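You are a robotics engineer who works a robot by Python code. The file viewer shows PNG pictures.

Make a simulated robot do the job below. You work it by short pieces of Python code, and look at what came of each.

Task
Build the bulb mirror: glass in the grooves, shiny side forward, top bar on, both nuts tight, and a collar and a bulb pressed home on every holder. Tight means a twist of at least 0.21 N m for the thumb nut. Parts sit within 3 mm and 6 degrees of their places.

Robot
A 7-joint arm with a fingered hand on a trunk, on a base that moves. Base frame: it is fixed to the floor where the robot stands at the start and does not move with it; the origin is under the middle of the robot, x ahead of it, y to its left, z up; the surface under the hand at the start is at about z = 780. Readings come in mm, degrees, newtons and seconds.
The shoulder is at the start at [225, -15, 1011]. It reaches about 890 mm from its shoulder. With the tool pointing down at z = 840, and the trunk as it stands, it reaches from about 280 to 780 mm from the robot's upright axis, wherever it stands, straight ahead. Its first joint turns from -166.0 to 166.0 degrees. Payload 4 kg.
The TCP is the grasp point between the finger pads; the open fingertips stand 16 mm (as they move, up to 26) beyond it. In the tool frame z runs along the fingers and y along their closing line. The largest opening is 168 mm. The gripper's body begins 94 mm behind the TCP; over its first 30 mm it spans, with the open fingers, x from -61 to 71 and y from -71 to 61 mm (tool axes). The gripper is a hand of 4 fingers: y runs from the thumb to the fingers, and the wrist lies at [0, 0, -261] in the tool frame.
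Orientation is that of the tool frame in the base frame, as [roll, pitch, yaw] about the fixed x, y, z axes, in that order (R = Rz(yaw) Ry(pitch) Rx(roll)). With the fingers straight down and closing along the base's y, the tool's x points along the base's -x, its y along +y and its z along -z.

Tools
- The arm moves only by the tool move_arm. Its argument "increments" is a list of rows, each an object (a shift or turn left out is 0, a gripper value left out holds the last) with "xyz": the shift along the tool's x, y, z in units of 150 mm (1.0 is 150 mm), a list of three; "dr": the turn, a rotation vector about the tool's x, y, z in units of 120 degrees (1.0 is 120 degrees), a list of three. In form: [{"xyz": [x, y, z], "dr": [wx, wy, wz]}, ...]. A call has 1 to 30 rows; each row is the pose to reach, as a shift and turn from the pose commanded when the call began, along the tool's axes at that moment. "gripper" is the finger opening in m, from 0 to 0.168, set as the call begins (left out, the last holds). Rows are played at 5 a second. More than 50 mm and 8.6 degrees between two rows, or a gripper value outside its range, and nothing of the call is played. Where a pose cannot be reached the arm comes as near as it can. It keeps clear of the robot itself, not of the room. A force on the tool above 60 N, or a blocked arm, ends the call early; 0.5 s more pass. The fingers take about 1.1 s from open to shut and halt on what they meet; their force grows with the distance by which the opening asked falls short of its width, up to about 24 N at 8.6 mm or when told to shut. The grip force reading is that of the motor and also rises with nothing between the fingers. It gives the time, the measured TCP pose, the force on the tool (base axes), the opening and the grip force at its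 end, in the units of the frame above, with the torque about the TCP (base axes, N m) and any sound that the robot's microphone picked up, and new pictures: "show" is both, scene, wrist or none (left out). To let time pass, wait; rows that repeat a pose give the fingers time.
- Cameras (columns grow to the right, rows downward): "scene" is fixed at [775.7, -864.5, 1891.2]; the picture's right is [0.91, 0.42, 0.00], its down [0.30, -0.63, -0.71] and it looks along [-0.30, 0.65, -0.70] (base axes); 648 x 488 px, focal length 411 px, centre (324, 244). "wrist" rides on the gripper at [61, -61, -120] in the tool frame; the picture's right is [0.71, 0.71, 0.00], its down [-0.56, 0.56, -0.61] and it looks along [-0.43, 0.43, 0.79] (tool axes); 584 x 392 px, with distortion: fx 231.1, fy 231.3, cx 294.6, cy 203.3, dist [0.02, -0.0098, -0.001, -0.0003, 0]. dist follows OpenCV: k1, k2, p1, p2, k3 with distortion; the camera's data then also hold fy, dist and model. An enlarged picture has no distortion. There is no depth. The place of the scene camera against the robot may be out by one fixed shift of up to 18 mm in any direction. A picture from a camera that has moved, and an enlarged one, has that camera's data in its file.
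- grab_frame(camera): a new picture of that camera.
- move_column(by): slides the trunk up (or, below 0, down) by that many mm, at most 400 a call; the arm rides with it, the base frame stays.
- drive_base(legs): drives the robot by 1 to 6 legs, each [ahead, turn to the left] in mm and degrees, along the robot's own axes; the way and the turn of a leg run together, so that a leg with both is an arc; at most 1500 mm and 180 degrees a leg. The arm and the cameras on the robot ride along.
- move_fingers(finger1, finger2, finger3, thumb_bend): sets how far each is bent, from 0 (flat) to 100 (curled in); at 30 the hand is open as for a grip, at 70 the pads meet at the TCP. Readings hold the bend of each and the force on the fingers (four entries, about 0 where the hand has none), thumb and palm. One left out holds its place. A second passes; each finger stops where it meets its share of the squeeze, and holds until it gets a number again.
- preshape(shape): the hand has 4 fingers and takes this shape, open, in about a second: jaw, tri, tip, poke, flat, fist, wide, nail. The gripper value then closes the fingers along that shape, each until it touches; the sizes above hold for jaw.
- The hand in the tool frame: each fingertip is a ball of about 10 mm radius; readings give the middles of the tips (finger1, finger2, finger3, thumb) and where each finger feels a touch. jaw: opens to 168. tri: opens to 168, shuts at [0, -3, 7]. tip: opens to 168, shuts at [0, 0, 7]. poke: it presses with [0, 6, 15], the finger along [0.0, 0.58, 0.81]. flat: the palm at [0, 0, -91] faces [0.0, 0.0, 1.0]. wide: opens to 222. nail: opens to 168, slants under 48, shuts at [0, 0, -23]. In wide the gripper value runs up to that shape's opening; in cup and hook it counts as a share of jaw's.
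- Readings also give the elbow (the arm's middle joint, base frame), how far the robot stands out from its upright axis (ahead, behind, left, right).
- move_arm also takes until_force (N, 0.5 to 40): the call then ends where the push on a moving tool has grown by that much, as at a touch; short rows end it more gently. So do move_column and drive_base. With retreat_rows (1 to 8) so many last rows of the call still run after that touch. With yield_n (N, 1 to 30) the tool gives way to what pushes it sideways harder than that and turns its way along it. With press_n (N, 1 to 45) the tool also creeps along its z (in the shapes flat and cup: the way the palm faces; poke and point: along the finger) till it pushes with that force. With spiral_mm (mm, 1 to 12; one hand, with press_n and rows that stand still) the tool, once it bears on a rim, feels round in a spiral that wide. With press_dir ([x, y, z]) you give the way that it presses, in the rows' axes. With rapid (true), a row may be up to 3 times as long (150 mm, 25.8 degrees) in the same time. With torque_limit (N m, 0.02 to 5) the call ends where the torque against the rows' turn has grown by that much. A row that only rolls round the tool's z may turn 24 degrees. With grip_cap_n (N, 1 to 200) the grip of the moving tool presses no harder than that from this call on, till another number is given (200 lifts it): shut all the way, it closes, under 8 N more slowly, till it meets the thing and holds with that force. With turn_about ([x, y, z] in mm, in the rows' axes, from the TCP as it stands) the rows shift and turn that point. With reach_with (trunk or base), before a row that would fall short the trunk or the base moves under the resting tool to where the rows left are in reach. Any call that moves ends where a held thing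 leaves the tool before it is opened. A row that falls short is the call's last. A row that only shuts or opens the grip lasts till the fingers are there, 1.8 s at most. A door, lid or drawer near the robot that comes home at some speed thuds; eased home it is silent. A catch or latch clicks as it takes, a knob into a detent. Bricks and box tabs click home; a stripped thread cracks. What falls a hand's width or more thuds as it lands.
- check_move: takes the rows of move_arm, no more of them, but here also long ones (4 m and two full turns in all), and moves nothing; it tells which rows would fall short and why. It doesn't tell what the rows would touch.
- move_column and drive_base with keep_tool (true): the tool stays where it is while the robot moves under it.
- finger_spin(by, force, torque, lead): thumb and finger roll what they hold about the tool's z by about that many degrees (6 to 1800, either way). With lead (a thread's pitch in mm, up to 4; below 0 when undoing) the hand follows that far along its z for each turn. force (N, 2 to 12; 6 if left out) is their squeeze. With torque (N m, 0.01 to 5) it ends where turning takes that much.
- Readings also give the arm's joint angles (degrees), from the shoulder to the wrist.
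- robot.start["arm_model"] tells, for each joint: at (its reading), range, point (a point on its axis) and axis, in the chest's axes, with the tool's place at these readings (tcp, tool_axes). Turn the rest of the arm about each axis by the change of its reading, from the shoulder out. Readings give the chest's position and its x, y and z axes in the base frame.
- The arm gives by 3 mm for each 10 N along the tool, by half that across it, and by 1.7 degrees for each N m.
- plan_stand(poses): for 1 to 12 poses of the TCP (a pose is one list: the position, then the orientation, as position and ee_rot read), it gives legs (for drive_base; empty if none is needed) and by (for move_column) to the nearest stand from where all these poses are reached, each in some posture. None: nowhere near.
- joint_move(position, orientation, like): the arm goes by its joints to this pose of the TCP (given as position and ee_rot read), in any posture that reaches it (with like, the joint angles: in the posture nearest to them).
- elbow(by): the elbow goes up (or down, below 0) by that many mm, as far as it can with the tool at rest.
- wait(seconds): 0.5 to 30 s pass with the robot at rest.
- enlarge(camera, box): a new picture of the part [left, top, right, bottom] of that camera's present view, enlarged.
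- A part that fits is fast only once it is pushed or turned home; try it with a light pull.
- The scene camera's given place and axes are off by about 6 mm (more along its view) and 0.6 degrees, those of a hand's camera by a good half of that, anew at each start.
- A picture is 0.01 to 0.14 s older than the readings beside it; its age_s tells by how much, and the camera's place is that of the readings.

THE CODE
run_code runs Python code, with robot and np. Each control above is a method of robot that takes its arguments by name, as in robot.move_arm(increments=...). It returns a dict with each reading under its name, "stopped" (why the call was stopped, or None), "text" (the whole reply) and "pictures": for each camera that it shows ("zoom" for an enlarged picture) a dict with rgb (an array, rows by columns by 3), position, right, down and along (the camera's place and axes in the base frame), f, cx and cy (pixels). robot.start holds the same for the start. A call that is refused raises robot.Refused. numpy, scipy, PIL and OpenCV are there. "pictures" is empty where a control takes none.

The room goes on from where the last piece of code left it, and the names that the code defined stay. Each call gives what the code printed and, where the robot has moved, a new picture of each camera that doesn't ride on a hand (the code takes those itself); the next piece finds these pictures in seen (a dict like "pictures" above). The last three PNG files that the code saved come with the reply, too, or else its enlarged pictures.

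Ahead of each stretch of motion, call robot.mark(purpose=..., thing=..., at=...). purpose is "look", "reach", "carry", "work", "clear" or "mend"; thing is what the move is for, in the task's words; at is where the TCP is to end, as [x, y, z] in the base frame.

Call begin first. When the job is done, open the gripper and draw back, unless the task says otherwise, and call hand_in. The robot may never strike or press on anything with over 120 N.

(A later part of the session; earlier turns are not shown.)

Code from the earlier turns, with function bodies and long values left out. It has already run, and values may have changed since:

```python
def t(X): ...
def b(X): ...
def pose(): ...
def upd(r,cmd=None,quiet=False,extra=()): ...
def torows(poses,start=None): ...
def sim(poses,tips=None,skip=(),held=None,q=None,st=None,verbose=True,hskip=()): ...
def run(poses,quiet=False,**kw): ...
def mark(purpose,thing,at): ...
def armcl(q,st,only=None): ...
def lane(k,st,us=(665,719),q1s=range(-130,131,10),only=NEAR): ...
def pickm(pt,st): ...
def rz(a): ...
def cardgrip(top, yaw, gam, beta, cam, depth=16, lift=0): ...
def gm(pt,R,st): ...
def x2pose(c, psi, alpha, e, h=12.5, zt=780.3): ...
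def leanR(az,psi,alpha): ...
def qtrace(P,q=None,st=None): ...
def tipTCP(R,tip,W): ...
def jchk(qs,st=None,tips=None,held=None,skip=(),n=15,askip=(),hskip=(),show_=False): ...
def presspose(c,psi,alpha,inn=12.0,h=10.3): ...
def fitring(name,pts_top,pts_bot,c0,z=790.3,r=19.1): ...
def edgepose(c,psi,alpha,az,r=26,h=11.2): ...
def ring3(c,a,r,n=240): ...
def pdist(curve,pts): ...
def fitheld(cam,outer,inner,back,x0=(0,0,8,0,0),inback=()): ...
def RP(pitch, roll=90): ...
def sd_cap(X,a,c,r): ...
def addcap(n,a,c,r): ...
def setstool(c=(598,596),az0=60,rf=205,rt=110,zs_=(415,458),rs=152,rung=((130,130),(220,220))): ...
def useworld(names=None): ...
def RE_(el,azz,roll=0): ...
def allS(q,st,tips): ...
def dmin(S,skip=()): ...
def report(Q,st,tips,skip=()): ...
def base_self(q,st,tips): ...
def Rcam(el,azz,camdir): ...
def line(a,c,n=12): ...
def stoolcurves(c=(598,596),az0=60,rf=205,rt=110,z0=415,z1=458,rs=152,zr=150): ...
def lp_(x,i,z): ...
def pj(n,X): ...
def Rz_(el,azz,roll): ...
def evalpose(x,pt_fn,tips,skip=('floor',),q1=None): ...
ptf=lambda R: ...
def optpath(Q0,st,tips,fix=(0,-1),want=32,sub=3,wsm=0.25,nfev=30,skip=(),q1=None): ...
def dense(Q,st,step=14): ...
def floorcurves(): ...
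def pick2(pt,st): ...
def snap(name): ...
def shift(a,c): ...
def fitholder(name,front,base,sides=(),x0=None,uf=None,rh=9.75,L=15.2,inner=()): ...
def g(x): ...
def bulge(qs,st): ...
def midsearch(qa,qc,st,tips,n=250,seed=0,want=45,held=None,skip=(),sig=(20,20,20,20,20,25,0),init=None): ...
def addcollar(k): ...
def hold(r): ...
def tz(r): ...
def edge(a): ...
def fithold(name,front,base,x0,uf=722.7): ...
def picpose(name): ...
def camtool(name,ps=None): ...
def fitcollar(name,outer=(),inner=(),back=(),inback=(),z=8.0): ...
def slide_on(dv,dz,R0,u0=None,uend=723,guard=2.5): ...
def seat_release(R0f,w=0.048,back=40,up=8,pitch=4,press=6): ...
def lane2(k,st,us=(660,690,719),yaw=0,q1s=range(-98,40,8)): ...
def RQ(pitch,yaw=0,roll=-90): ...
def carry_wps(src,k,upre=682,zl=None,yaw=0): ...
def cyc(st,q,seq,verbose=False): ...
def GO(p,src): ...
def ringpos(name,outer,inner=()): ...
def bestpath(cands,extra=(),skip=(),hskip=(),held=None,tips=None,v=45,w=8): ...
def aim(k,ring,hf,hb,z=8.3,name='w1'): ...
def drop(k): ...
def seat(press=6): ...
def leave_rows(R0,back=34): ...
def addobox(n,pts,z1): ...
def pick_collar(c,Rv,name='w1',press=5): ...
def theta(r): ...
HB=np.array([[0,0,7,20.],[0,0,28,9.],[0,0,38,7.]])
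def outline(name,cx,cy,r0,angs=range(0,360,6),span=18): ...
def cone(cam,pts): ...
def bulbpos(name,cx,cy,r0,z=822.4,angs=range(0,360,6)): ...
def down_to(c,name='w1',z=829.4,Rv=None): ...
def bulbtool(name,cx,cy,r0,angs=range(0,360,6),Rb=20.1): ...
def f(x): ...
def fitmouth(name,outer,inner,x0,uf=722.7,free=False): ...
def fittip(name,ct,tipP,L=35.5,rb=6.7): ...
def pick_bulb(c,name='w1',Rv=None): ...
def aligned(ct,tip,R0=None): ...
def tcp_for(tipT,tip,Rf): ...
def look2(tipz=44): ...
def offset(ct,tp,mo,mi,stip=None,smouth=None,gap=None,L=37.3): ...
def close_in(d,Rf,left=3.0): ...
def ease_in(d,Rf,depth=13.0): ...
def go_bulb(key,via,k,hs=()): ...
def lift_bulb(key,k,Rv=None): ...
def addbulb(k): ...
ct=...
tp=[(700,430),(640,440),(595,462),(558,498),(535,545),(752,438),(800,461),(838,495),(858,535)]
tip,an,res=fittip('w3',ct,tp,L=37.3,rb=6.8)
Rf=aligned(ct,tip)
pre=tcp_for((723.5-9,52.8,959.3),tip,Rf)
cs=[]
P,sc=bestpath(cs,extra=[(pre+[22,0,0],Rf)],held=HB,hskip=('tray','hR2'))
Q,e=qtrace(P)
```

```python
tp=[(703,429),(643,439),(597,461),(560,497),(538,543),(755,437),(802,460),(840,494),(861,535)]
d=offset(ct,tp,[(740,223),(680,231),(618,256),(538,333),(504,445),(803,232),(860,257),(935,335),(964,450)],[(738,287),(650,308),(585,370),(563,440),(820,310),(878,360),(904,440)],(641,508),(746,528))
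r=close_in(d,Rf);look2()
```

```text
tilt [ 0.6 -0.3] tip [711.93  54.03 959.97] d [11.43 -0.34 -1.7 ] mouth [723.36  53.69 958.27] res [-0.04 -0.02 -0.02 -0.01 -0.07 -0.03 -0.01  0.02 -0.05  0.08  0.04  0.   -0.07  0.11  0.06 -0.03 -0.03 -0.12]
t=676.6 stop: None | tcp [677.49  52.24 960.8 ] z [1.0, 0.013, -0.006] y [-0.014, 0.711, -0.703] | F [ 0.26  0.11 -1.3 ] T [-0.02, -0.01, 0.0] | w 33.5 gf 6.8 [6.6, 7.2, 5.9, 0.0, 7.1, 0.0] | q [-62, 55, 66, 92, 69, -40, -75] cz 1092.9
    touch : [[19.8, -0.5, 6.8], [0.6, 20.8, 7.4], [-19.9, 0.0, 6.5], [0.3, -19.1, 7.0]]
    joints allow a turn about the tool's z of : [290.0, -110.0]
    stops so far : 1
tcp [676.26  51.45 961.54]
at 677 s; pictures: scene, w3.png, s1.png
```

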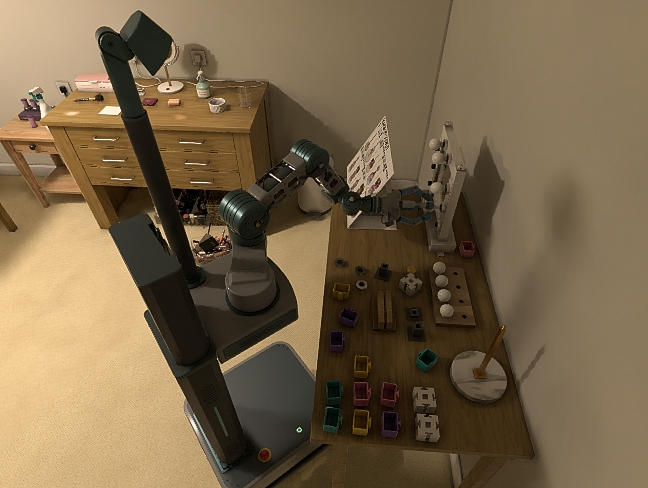

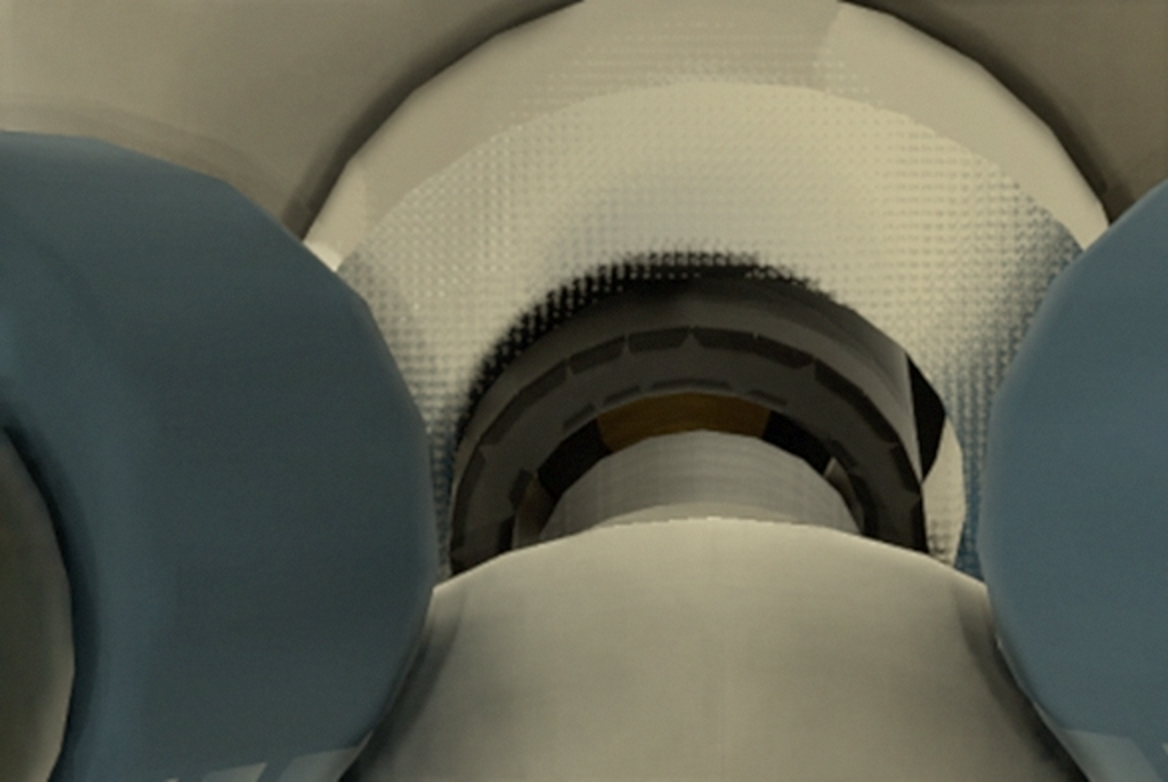

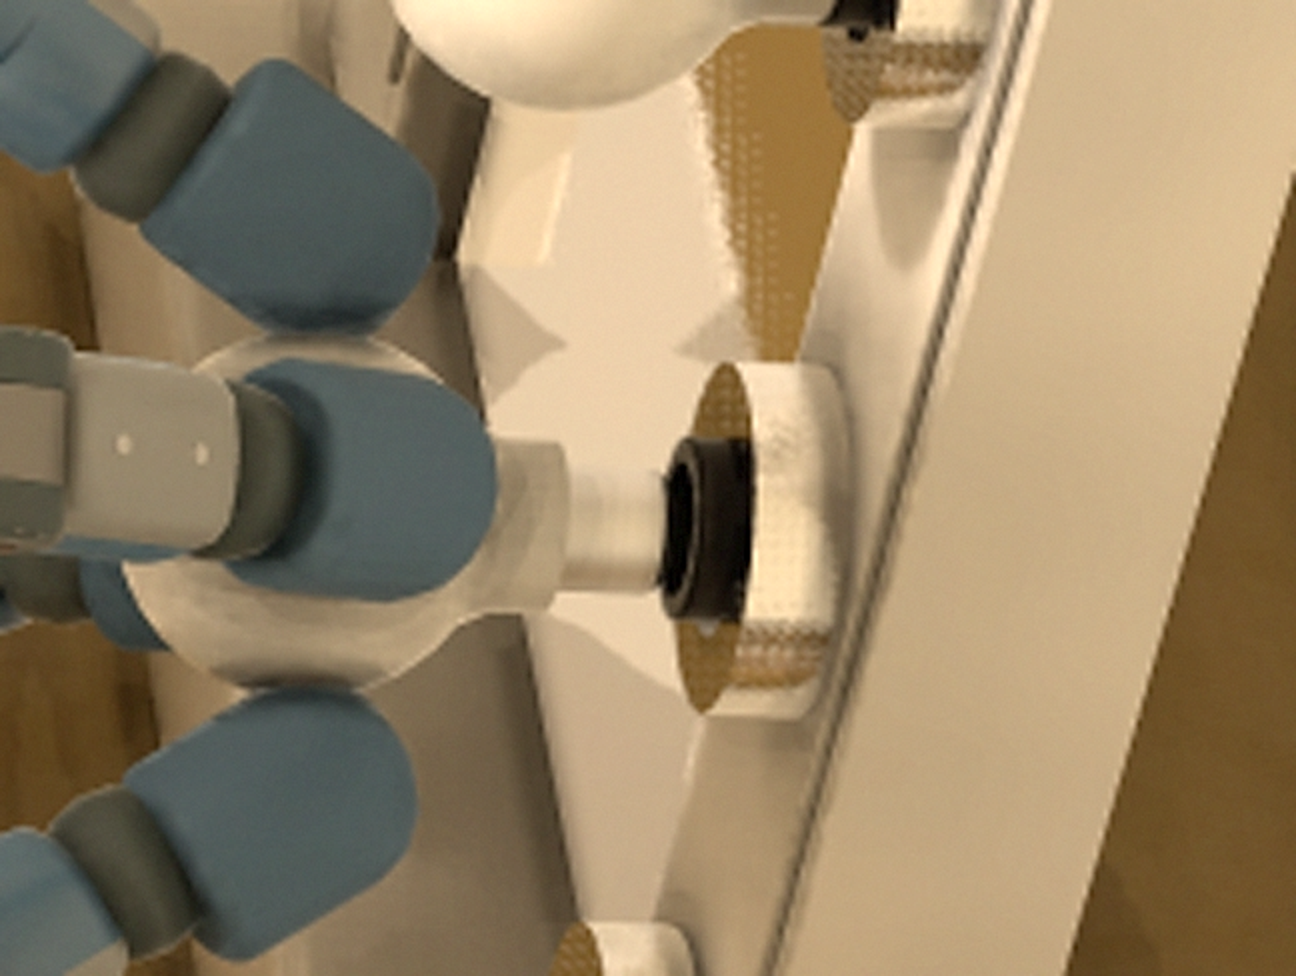

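```python
d=offset(ct,tp,[(692,327),(628,335),(566,360),(483,440),(450,555),(757,334),(817,360),(895,440),(926,545)],[(690,392),(600,416),(537,475),(513,540),(772,412),(833,462)],(654,530),(683,528))
if np.abs(d[1:]).max()<2:
    r=ease_in(d,Rf,depth=14);print(r.get('heard'));look2()
```

```text
tilt [ 0.6 -0.3] tip [720.81  52.75 959.56] d [3.01 0.38 0.36] mouth [723.82  53.13 959.92] res [-0.04 -0.04 -0.04 -0.02 -0.08 -0.05 -0.02  0.03 -0.04  0.08  0.08  0.04 -0.06  0.11  0.08 -0.04 -0.13]
t=679.0 stop: stopped in row 9: the force on the tool changed by as much as was asked; the commanded pose now lies on the row's line, as far along as the tool got | tcp [689.92  53.25 961.  ] z [1.0, 0.013, 0.002] y [-0.008, 0.705, -0.71] | F [-0.96 -1.88  0.1 ] T [0.01, -0.05, -0.03] | w 33.7 gf 6.9 [7.2, 7.4, 6.3, 0.1, 8.1, 0.1] | q [-60, 54, 66, 90, 69, -40, -77] cz 1092.9
    touch : [[20.1, -0.5, 5.3], [0.4, 21.1, 6.4], [-19.7, 0.1, 6.0], [-0.6, -18.2, 6.6]]
    joints allow a turn about the tool's z of : [290.0, -110.0]
    heard : snap
    stops so far : 1
    stopped in row 9 : the force on the tool changed by as much as was asked; the commanded pose now lies on the row's line, as far along as the tool got
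snap
tcp [689.38  52.31 959.26]
at 679 s; pictures: scene, w3.png, s1.png
```

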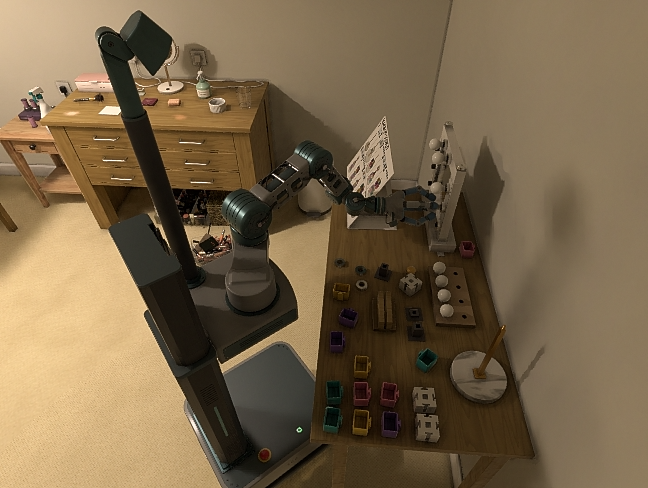

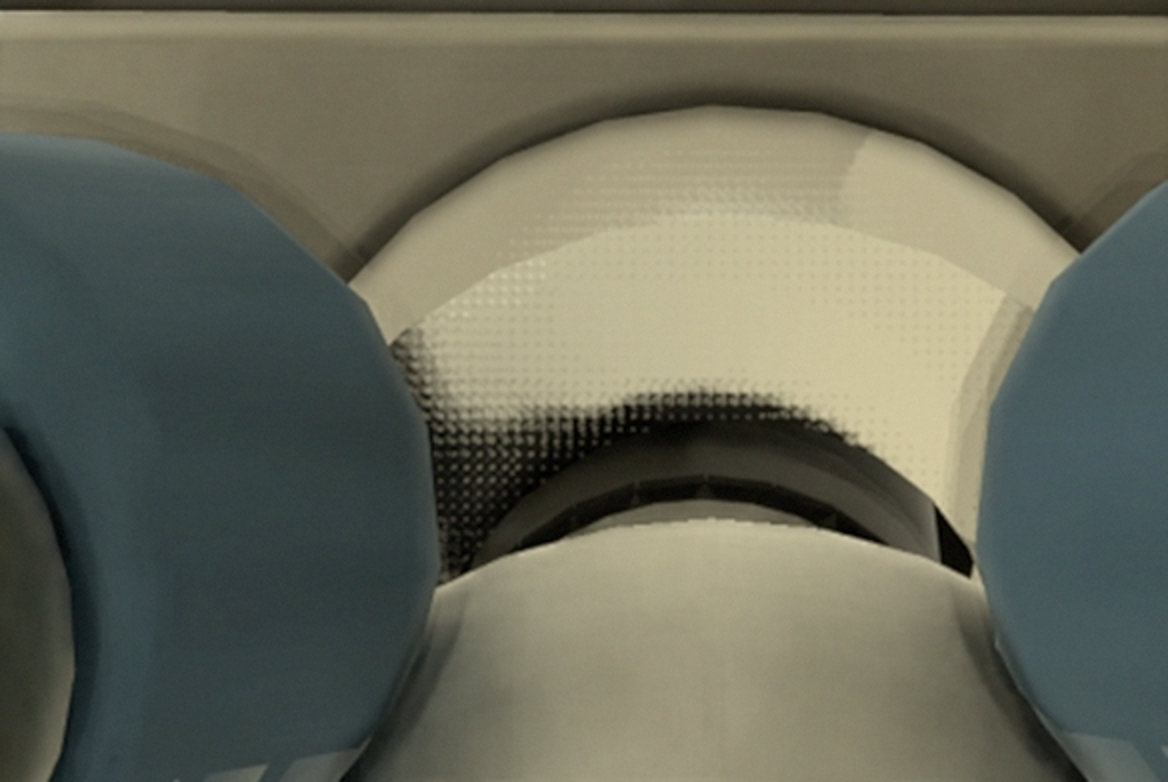

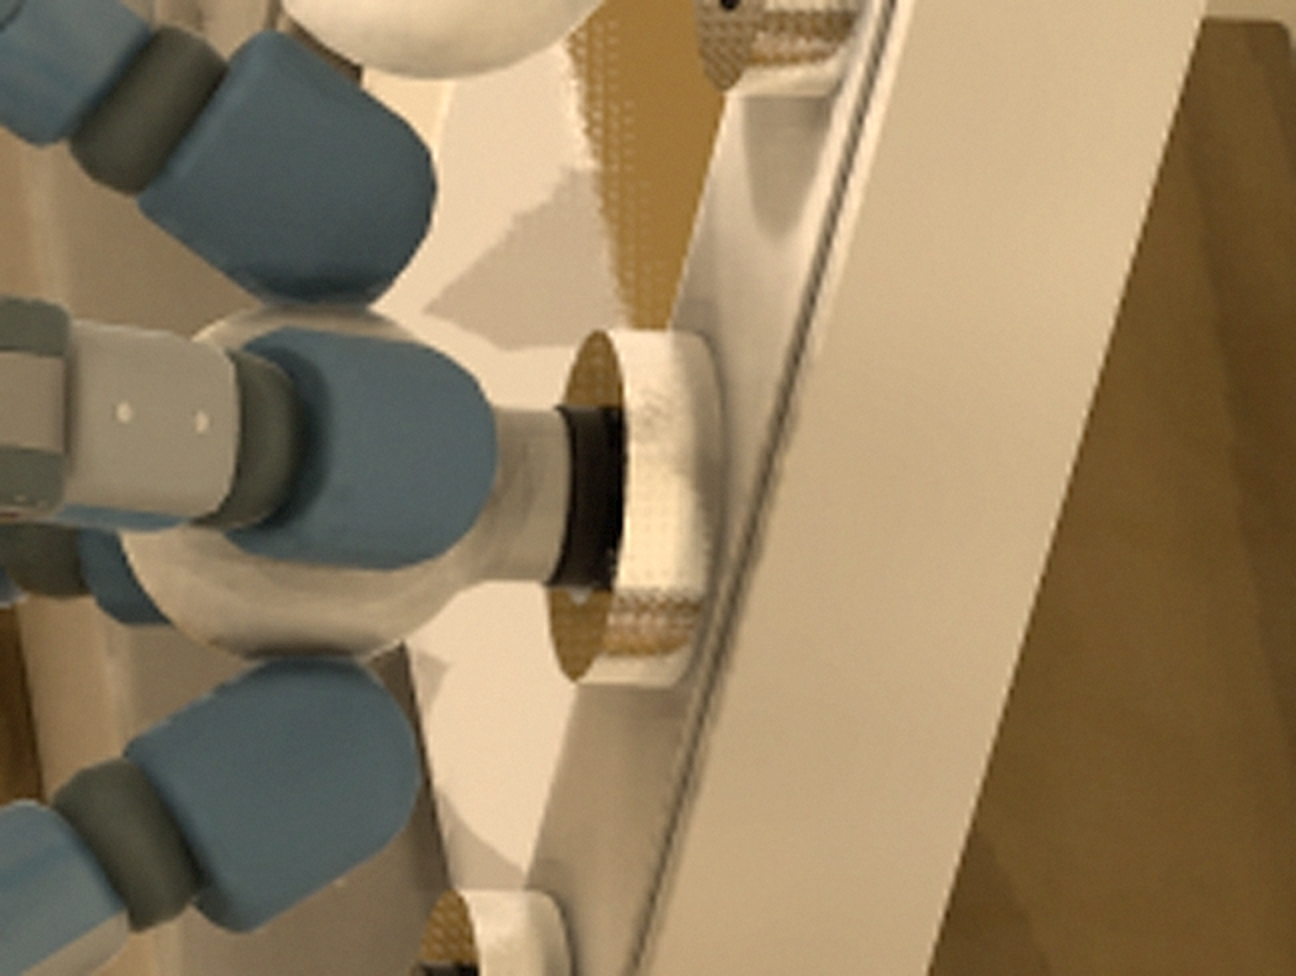

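```python
addbulb('R2');Rn=pose()[1]
c=go_bulb('b03',lambda p0:[((647,p0[1]-3,p0[2]),Rn),((650,-30,952),RQ(14,4)),((695,-170,930),RQ(58))],'R2')
```

```text
sim rows 18 err 0.0002 margin 10 arm (32.1, 'card', 23, 0) hand (21.2, 'b03', 7, 17) held  q [11, 32, 39, 90, 0, 52, -138]
sim rows 13 err 0.0002 margin 10 arm (117.1, 'card', 23, 0) hand (21.2, 'b03', 7, 12) held  q [11, 32, 39, 90, 0, 52, -138]
sim rows 5 err 0.0001 margin 12 arm (32.1, 'card', 23, 0) hand (3.9, 'BR2', 7, 0) held  q [-66, 60, 60, 103, 68, -42, -72]
t=683.5 stop: None | tcp [ 727.48 -283.34  865.9 ] z [-0.004, 0.001, -1.0] y [-0.712, 0.702, 0.003] | F [0.29 0.74 1.1 ] T [0.0, 0.0, 0.0] | w 51.5 gf 0.0 [0.0, 0.0, 0.1, 0.0, 0.0, 0.0] | q [12, 31, 39, 89, 0, 53, -138] cz 1092.7
    joints allow a turn about the tool's z of : [310.0, -40.0]
    stops so far : 1
[ 728.73 -283.54  866.75]
by size [ 726.41 -284.04  822.97] by height [ 726.39 -283.73  822.4 ] inliers 60 60 R 20.07
at 684 s; pictures: scene, w1.png
```

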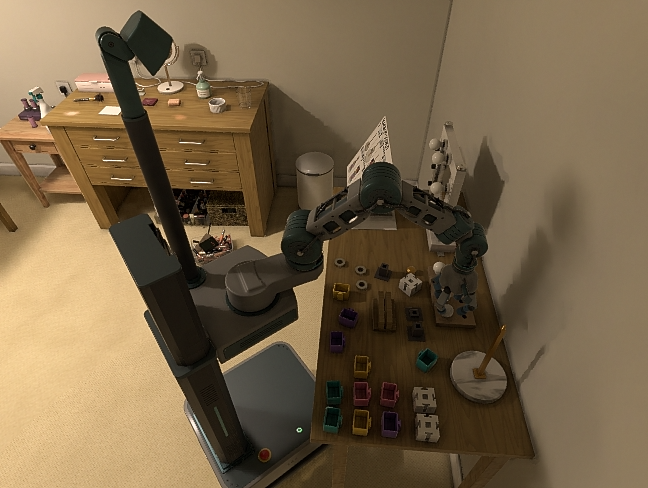

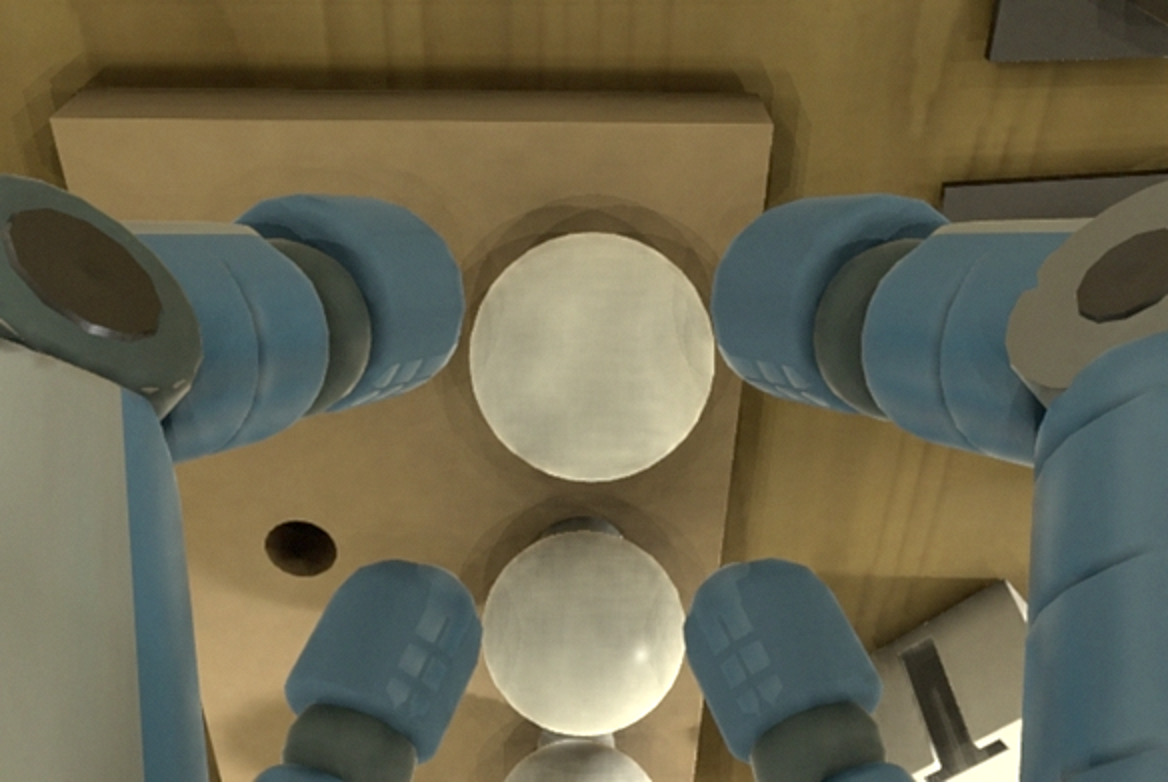

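```python
r,ok,c0=pick_bulb(c+[0.6,-0.7,0]);print(ok)
if ok: ct=lift_bulb('b03','R1')
```

```text
bulb in tool [-0.64 -0.1   5.9 ] inliers 60 60
t=686.0 stop: None | tcp [ 724.75 -284.52  827.9 ] z [-0.001, 0.001, -1.0] y [-0.706, 0.708, 0.002] | F [ 0.3   0.21 -0.3 ] T [-0.02, -0.03, 0.02] | w 33.3 gf 7.3 [4.4, 5.5, 5.0, 0.0, 6.6, 0.0] | q [12, 31, 43, 90, 0, 47, -138] cz 1092.7
    mean force : [0.24, -0.21, -0.09]
    touch : [[20.2, -0.2, 6.5], [-0.5, 21.4, 5.8], [-19.9, 0.0, 5.6], [-0.4, -19.1, 6.2]]
    joints allow a turn about the tool's z of : [310.0, -40.0]
    stops so far : 1
    fingertips [[27.0, -0.3, 6.9], [0.5, 28.3, 7.2], [-26.9, -0.3, 6.7], [0.2, -25.9, 6.9]]
True
t=687.2 stop: None | tcp [ 724.63 -285.12  865.8 ] z [-0.001, 0.001, -1.0] y [-0.706, 0.708, 0.002] | F [-0.41  0.05  0.5 ] T [0.02, 0.0, 0.02] | w 33.8 gf 7.2 [5.8, 7.7, 6.5, 0.1, 8.4, 0.0] | q [12, 31, 38, 90, 0, 52, -138] cz 1092.7
    touch : [[19.5, -0.1, 6.0], [0.4, 20.8, 6.0], [-20.6, -0.3, 5.3], [0.2, -19.0, 6.3]]
    joints allow a turn about the tool's z of : [310.0, -40.0]
    stops so far : 1
bulb in tool [-0.34  1.69  5.28] inliers 42 60
at 687 s; pictures: scene, w2.png, w3.png
```

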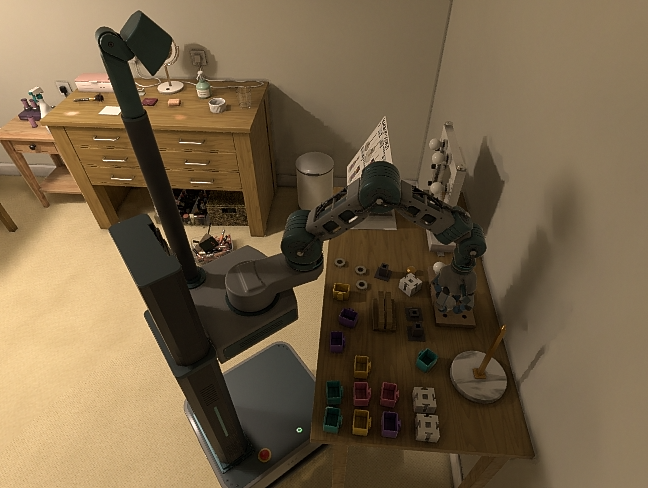

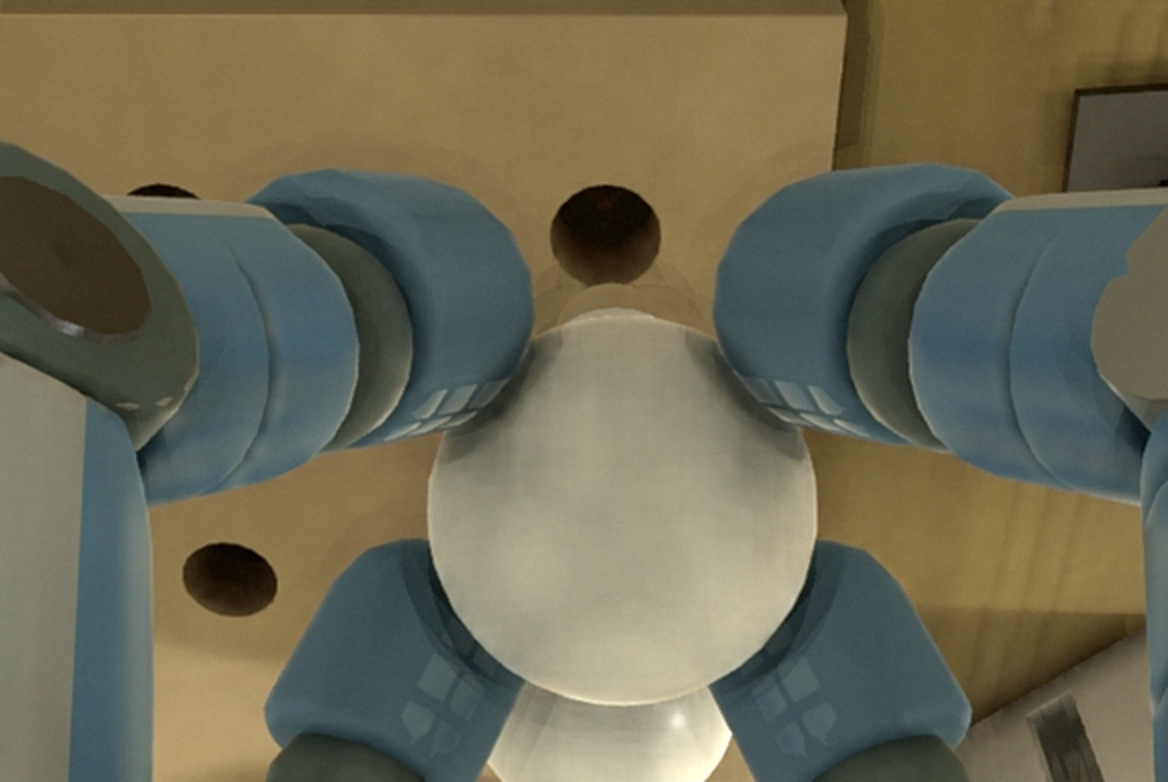

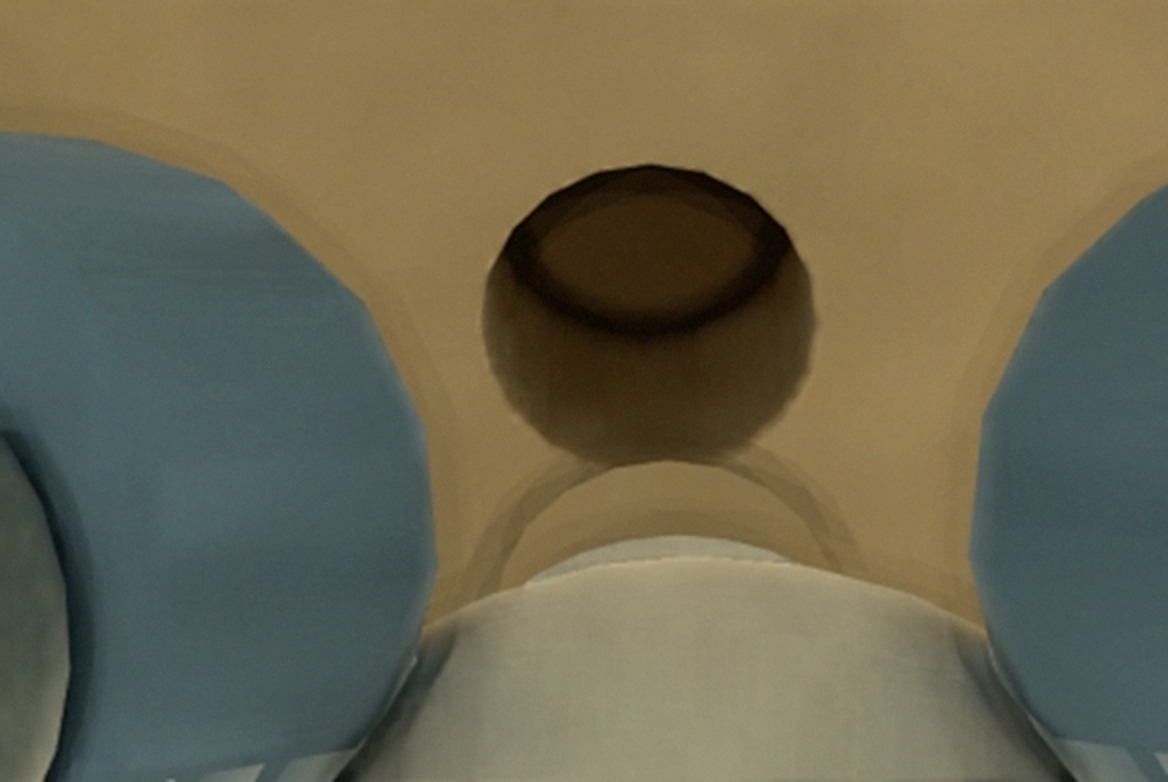

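```python
tp=[(667,460),(610,469),(563,492),(522,532),(500,588),(720,467),(768,489),(808,527),(829,570)]
tip,an,res=fittip('w3',ct,tp,L=37.3,rb=6.8);print(tip,an,res)
Rf=aligned(ct,tip);pre=tcp_for((723.5-9,53.2,879.3),tip,Rf);print(pre,t(Rf[:,2]))
cs=[]
for w1 in [((718,-270,895),RQ(86))]:
  for w2 in [((u,v,z),RQ(p,y)) for u in (660,685) for v in (-170,-120) for z in (900,930) for p in (30,45,60) for y in (0,10)]:
    for w3 in [((648,10,888),RQ(10,4)),((650,-20,890),RQ(5,4)),((648,-10,893),RQ(14,6))]:
        cs.append([w1,w2,w3,(pre+[-14,0,0],Rf),(pre,Rf)])
P,sc=bestpath(cs,extra=[(pre+[22,0,0],Rf)],held=HB,hskip=('tray','hR1'))
s=sim(P+[(b(pre+[20,0,0]),Rf)],hskip=('tray',));s=sim(P,held=HB,hskip=('hR1',))
```

```text
[-0.49  0.97 42.58] [-0.2 -1.1] [ 0.9  0.5 -0.1 -1.4 -1.2  0.6  0.2 -0.8 -1.9]
[671.95  51.7  880.34] [ 1.    0.01 -0.02]
8.0 14 (8, 11, (34.6, 'card', 42, 12), (26.4, 'card', 20, 13), [-59, 54, 82, 77, 69, -41, -75])
8.0 14 (7, 12, (34.7, 'card', 42, 12), (26.2, 'card', 20, 13), [-61, 55, 82, 76, 68, -41, -76])
8.0 14 (6, 13, (34.7, 'card', 42, 12), (25.9, 'card', 20, 13), [-62, 57, 82, 74, 67, -41, -77])
sim rows 15 err 0.0002 margin 8 arm (18.8, 'card', 20, 14) hand (19.2, 'hR1', 17, 14) held  q [-60, 54, 82, 77, 69, -41, -74]
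sim rows 14 err 0.0002 margin 8 arm (26.4, 'card', 20, 13) hand (34.6, 'card', 42, 12) held (10.1, 'kR1', 2, 13) q [-63, 56, 82, 79, 72, -40, -72]
at 687 s; pictures: none, as the robot has not moved
```

```python
r=run(P+[P[-1]]);look2()
```

```text
t=690.7 stop: None | tcp [672.58  52.34 879.7 ] z [1.0, 0.012, -0.014] y [-0.018, 0.702, -0.712] | F [0.02 0.32 0.3 ] T [0.02, -0.01, -0.01] | w 33.7 gf 7.0 [6.9, 7.3, 7.0, 0.0, 7.8, 0.1] | q [-62, 55, 80, 81, 72, -40, -71] cz 1082.3
    touch : [[20.3, 0.0, 4.7], [0.0, 20.8, 6.0], [-19.5, 0.1, 6.4], [0.1, -19.5, 5.0]]
    joints allow a turn about the tool's z of : [290.0, -110.0]
    stops so far : 1
tcp [671.41  52.45 879.38]
at 691 s; pictures: scene, w3.png, s1.png
```

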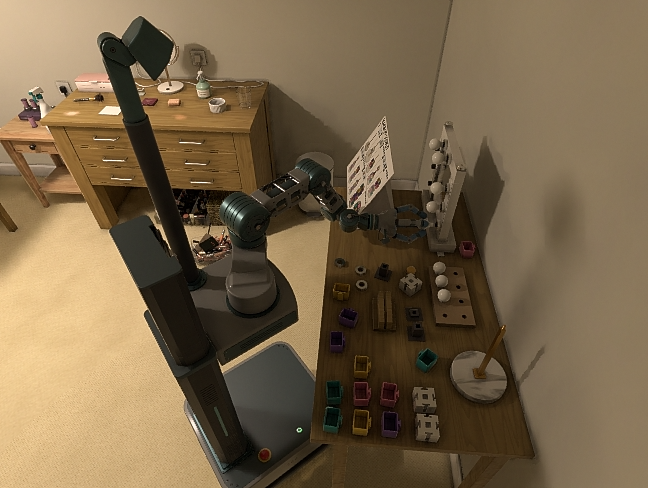

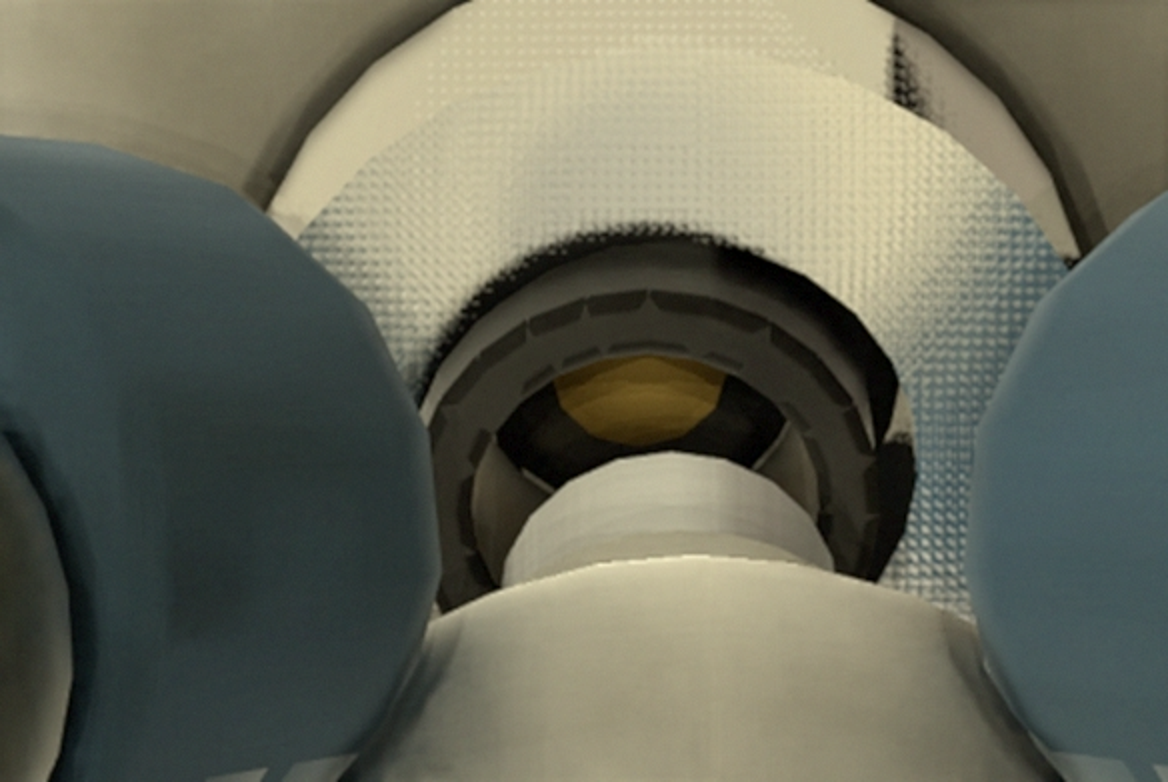

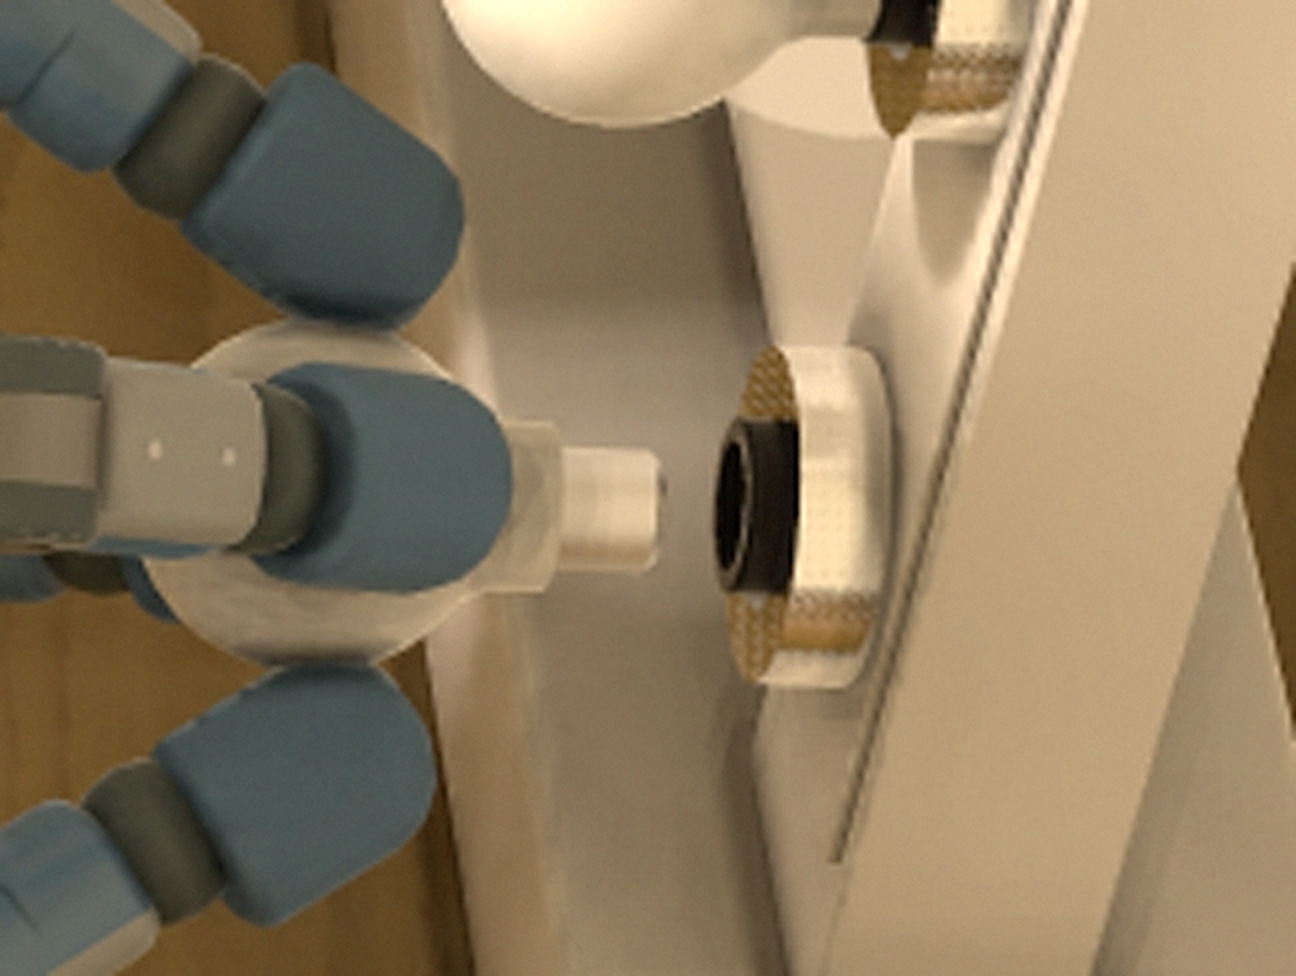

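```python
tp=[(672,451),(615,460),(567,484),(525,525),(503,585),(725,459),(772,482),(812,521),(834,570)]
d=offset(ct,tp,[(650,289),(588,297),(528,322),(445,402),(712,299),(770,324),(850,405),(877,520)],[(647,356),(558,378),(495,437),(472,505),(728,377),(790,428),(818,505)],(647,509),(734,505.5))
def ease_in(d,Rf,depth=14.0):
    p0=t(pose()[0]);tg=p0+[0,d[1],d[2]];mark('work','bulb',tg+[d[0]+11,0,0])
    us=([d[0]*0.3] if d[0]>6 else [])+[max(d[0]-2.8,0),max(d[0]-1,0.5)]+list(d[0]+np.arange(1,depth+0.1,2.0))
    return run([(b(tg+[du,0,0]),Rf) for du in us],until_force=4)
if np.abs(d[1:]).max()<1.2:
    r=ease_in(d,Rf);print(r.get('heard'));look2()
```

```text
tilt [ 0.3 -1.4] tip [713.95  53.78 878.33] d [9.57 0.97 0.63] mouth [723.52  54.75 878.96] res [-0.04 -0.04 -0.03 -0.02 -0.01  0.03  0.05 -0.03  0.12  0.07 -0.   -0.1   0.16  0.11 -0.01 -0.06 -0.22]
t=693.2 stop: None | tcp [692.21  53.32 881.2 ] z [1.0, 0.012, -0.012] y [-0.017, 0.707, -0.707] | F [-2.6  -0.59  0.5 ] T [0.02, -0.03, -0.02] | w 33.7 gf 6.8 [6.6, 7.4, 7.7, 0.0, 7.9, 0.0] | q [-59, 53, 80, 79, 70, -41, -74] cz 1082.3
    touch : [[19.5, 0.1, 5.2], [0.5, 20.6, 6.4], [-19.8, -0.3, 5.9], [0.4, -19.0, 5.8]]
    joints allow a turn about the tool's z of : [290.0, -110.0]
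    stops so far : 1
None
tcp [691.6   52.44 881.11]
at 693 s; pictures: scene, w3.png, s1.png
```

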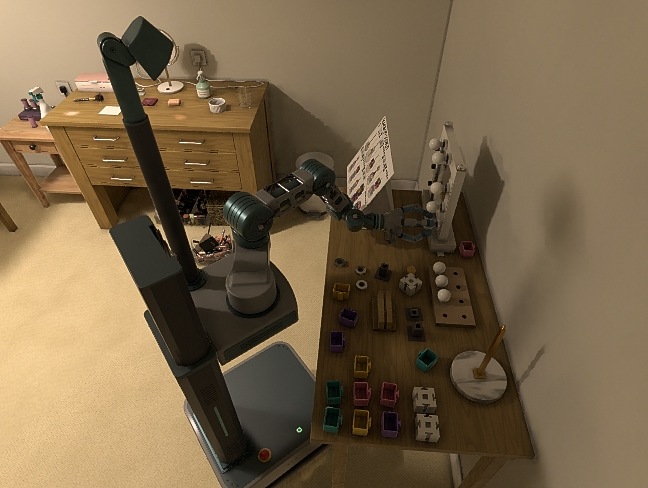

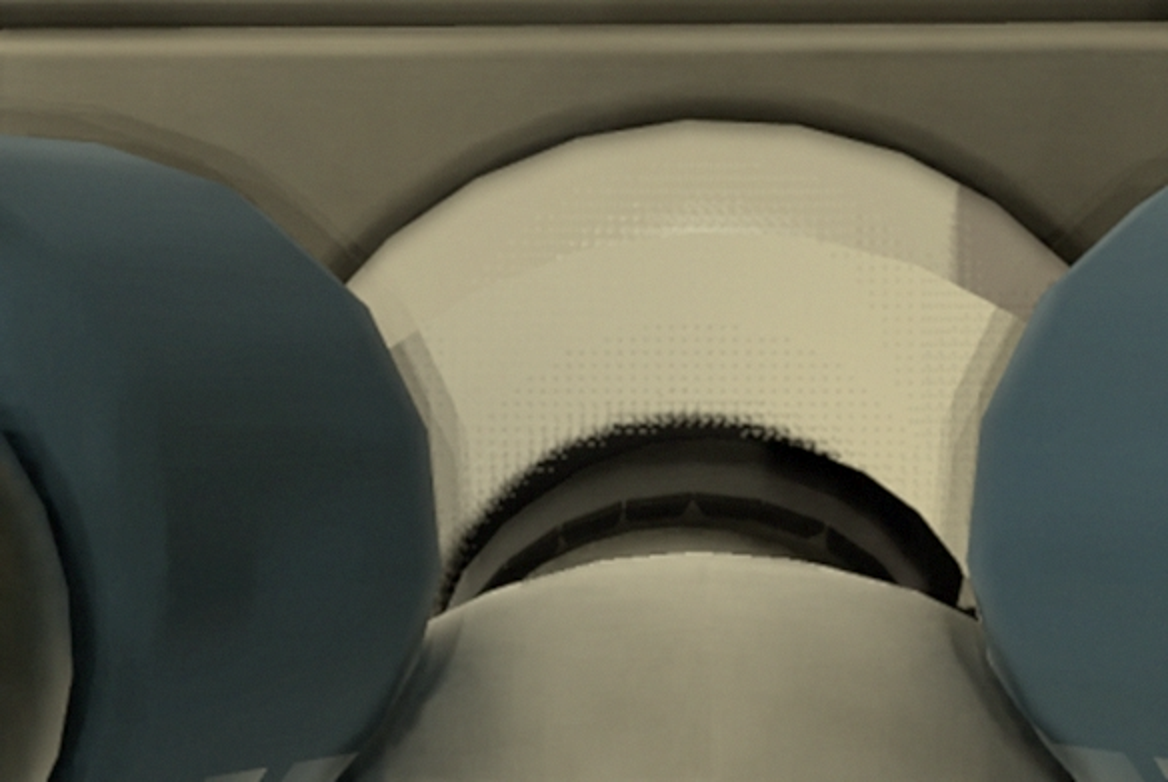

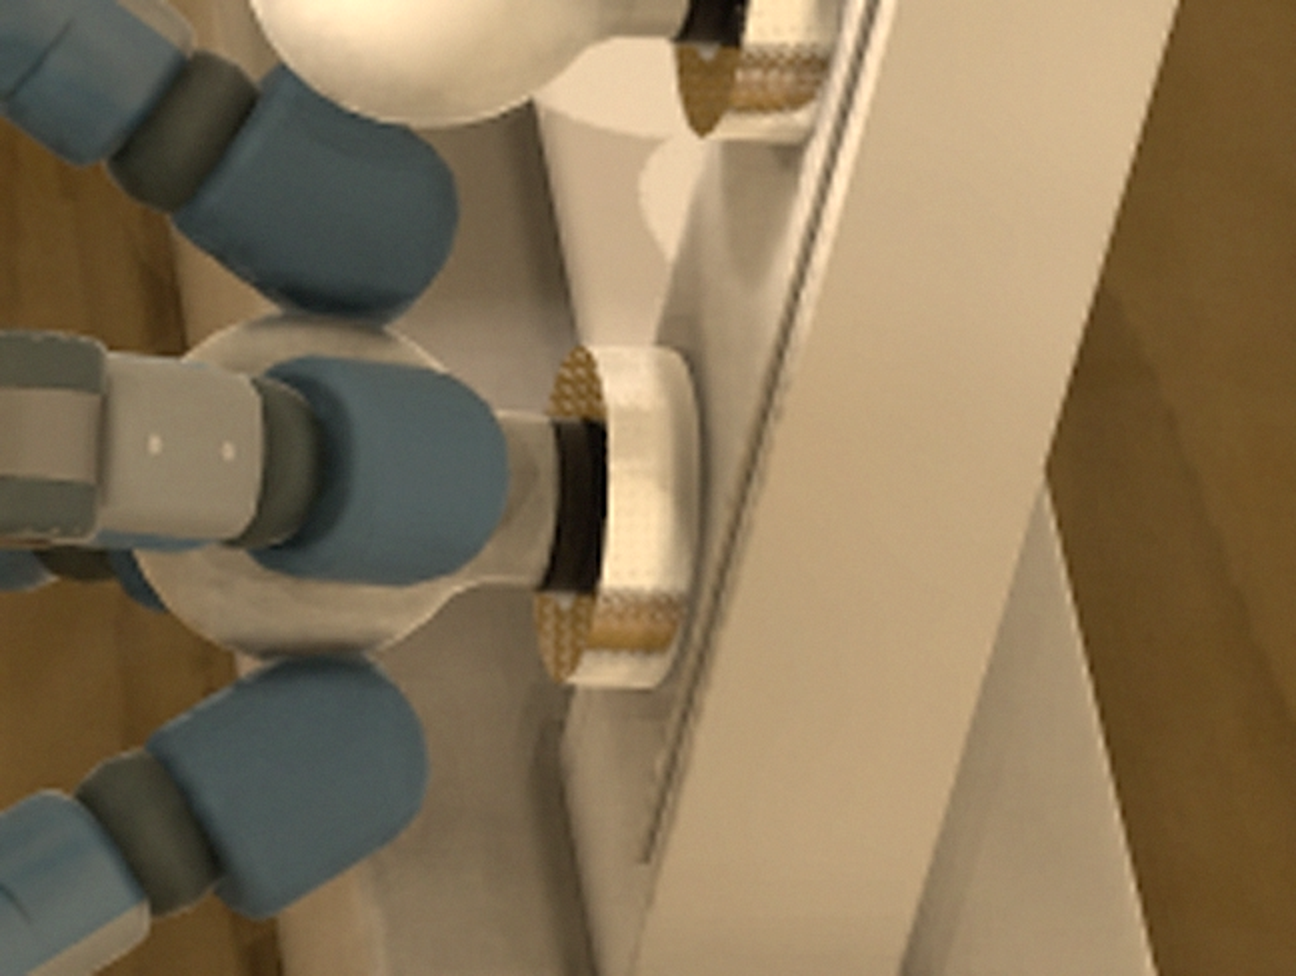

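```python
r=upd(robot.move_arm(increments=[dict(xyz=[0,0,0])]*3,press_n=8));print(r.get('heard'))
```

```text
t=694.3 stop: None | tcp [692.5   52.98 880.8 ] z [1.0, 0.012, -0.012] y [-0.017, 0.707, -0.707] | F [-8.62 -1.98  0.4 ] T [-0.0, -0.01, -0.04] | w 33.6 gf 6.6 [7.2, 7.4, 8.2, 0.0, 7.6, 0.0] | q [-59, 53, 80, 79, 70, -41, -74] cz 1083.1
    mean force : [-5.68, -4.06, -0.23]
    touch : [[19.5, 0.2, 4.8], [0.3, 20.4, 6.3], [-20.2, 0.4, 6.3], [-0.2, -18.9, 5.8]]
    joints allow a turn about the tool's z of : [290.0, -110.0]
    heard : snap
    stops so far : 1
snap
at 694 s; pictures: scene
```

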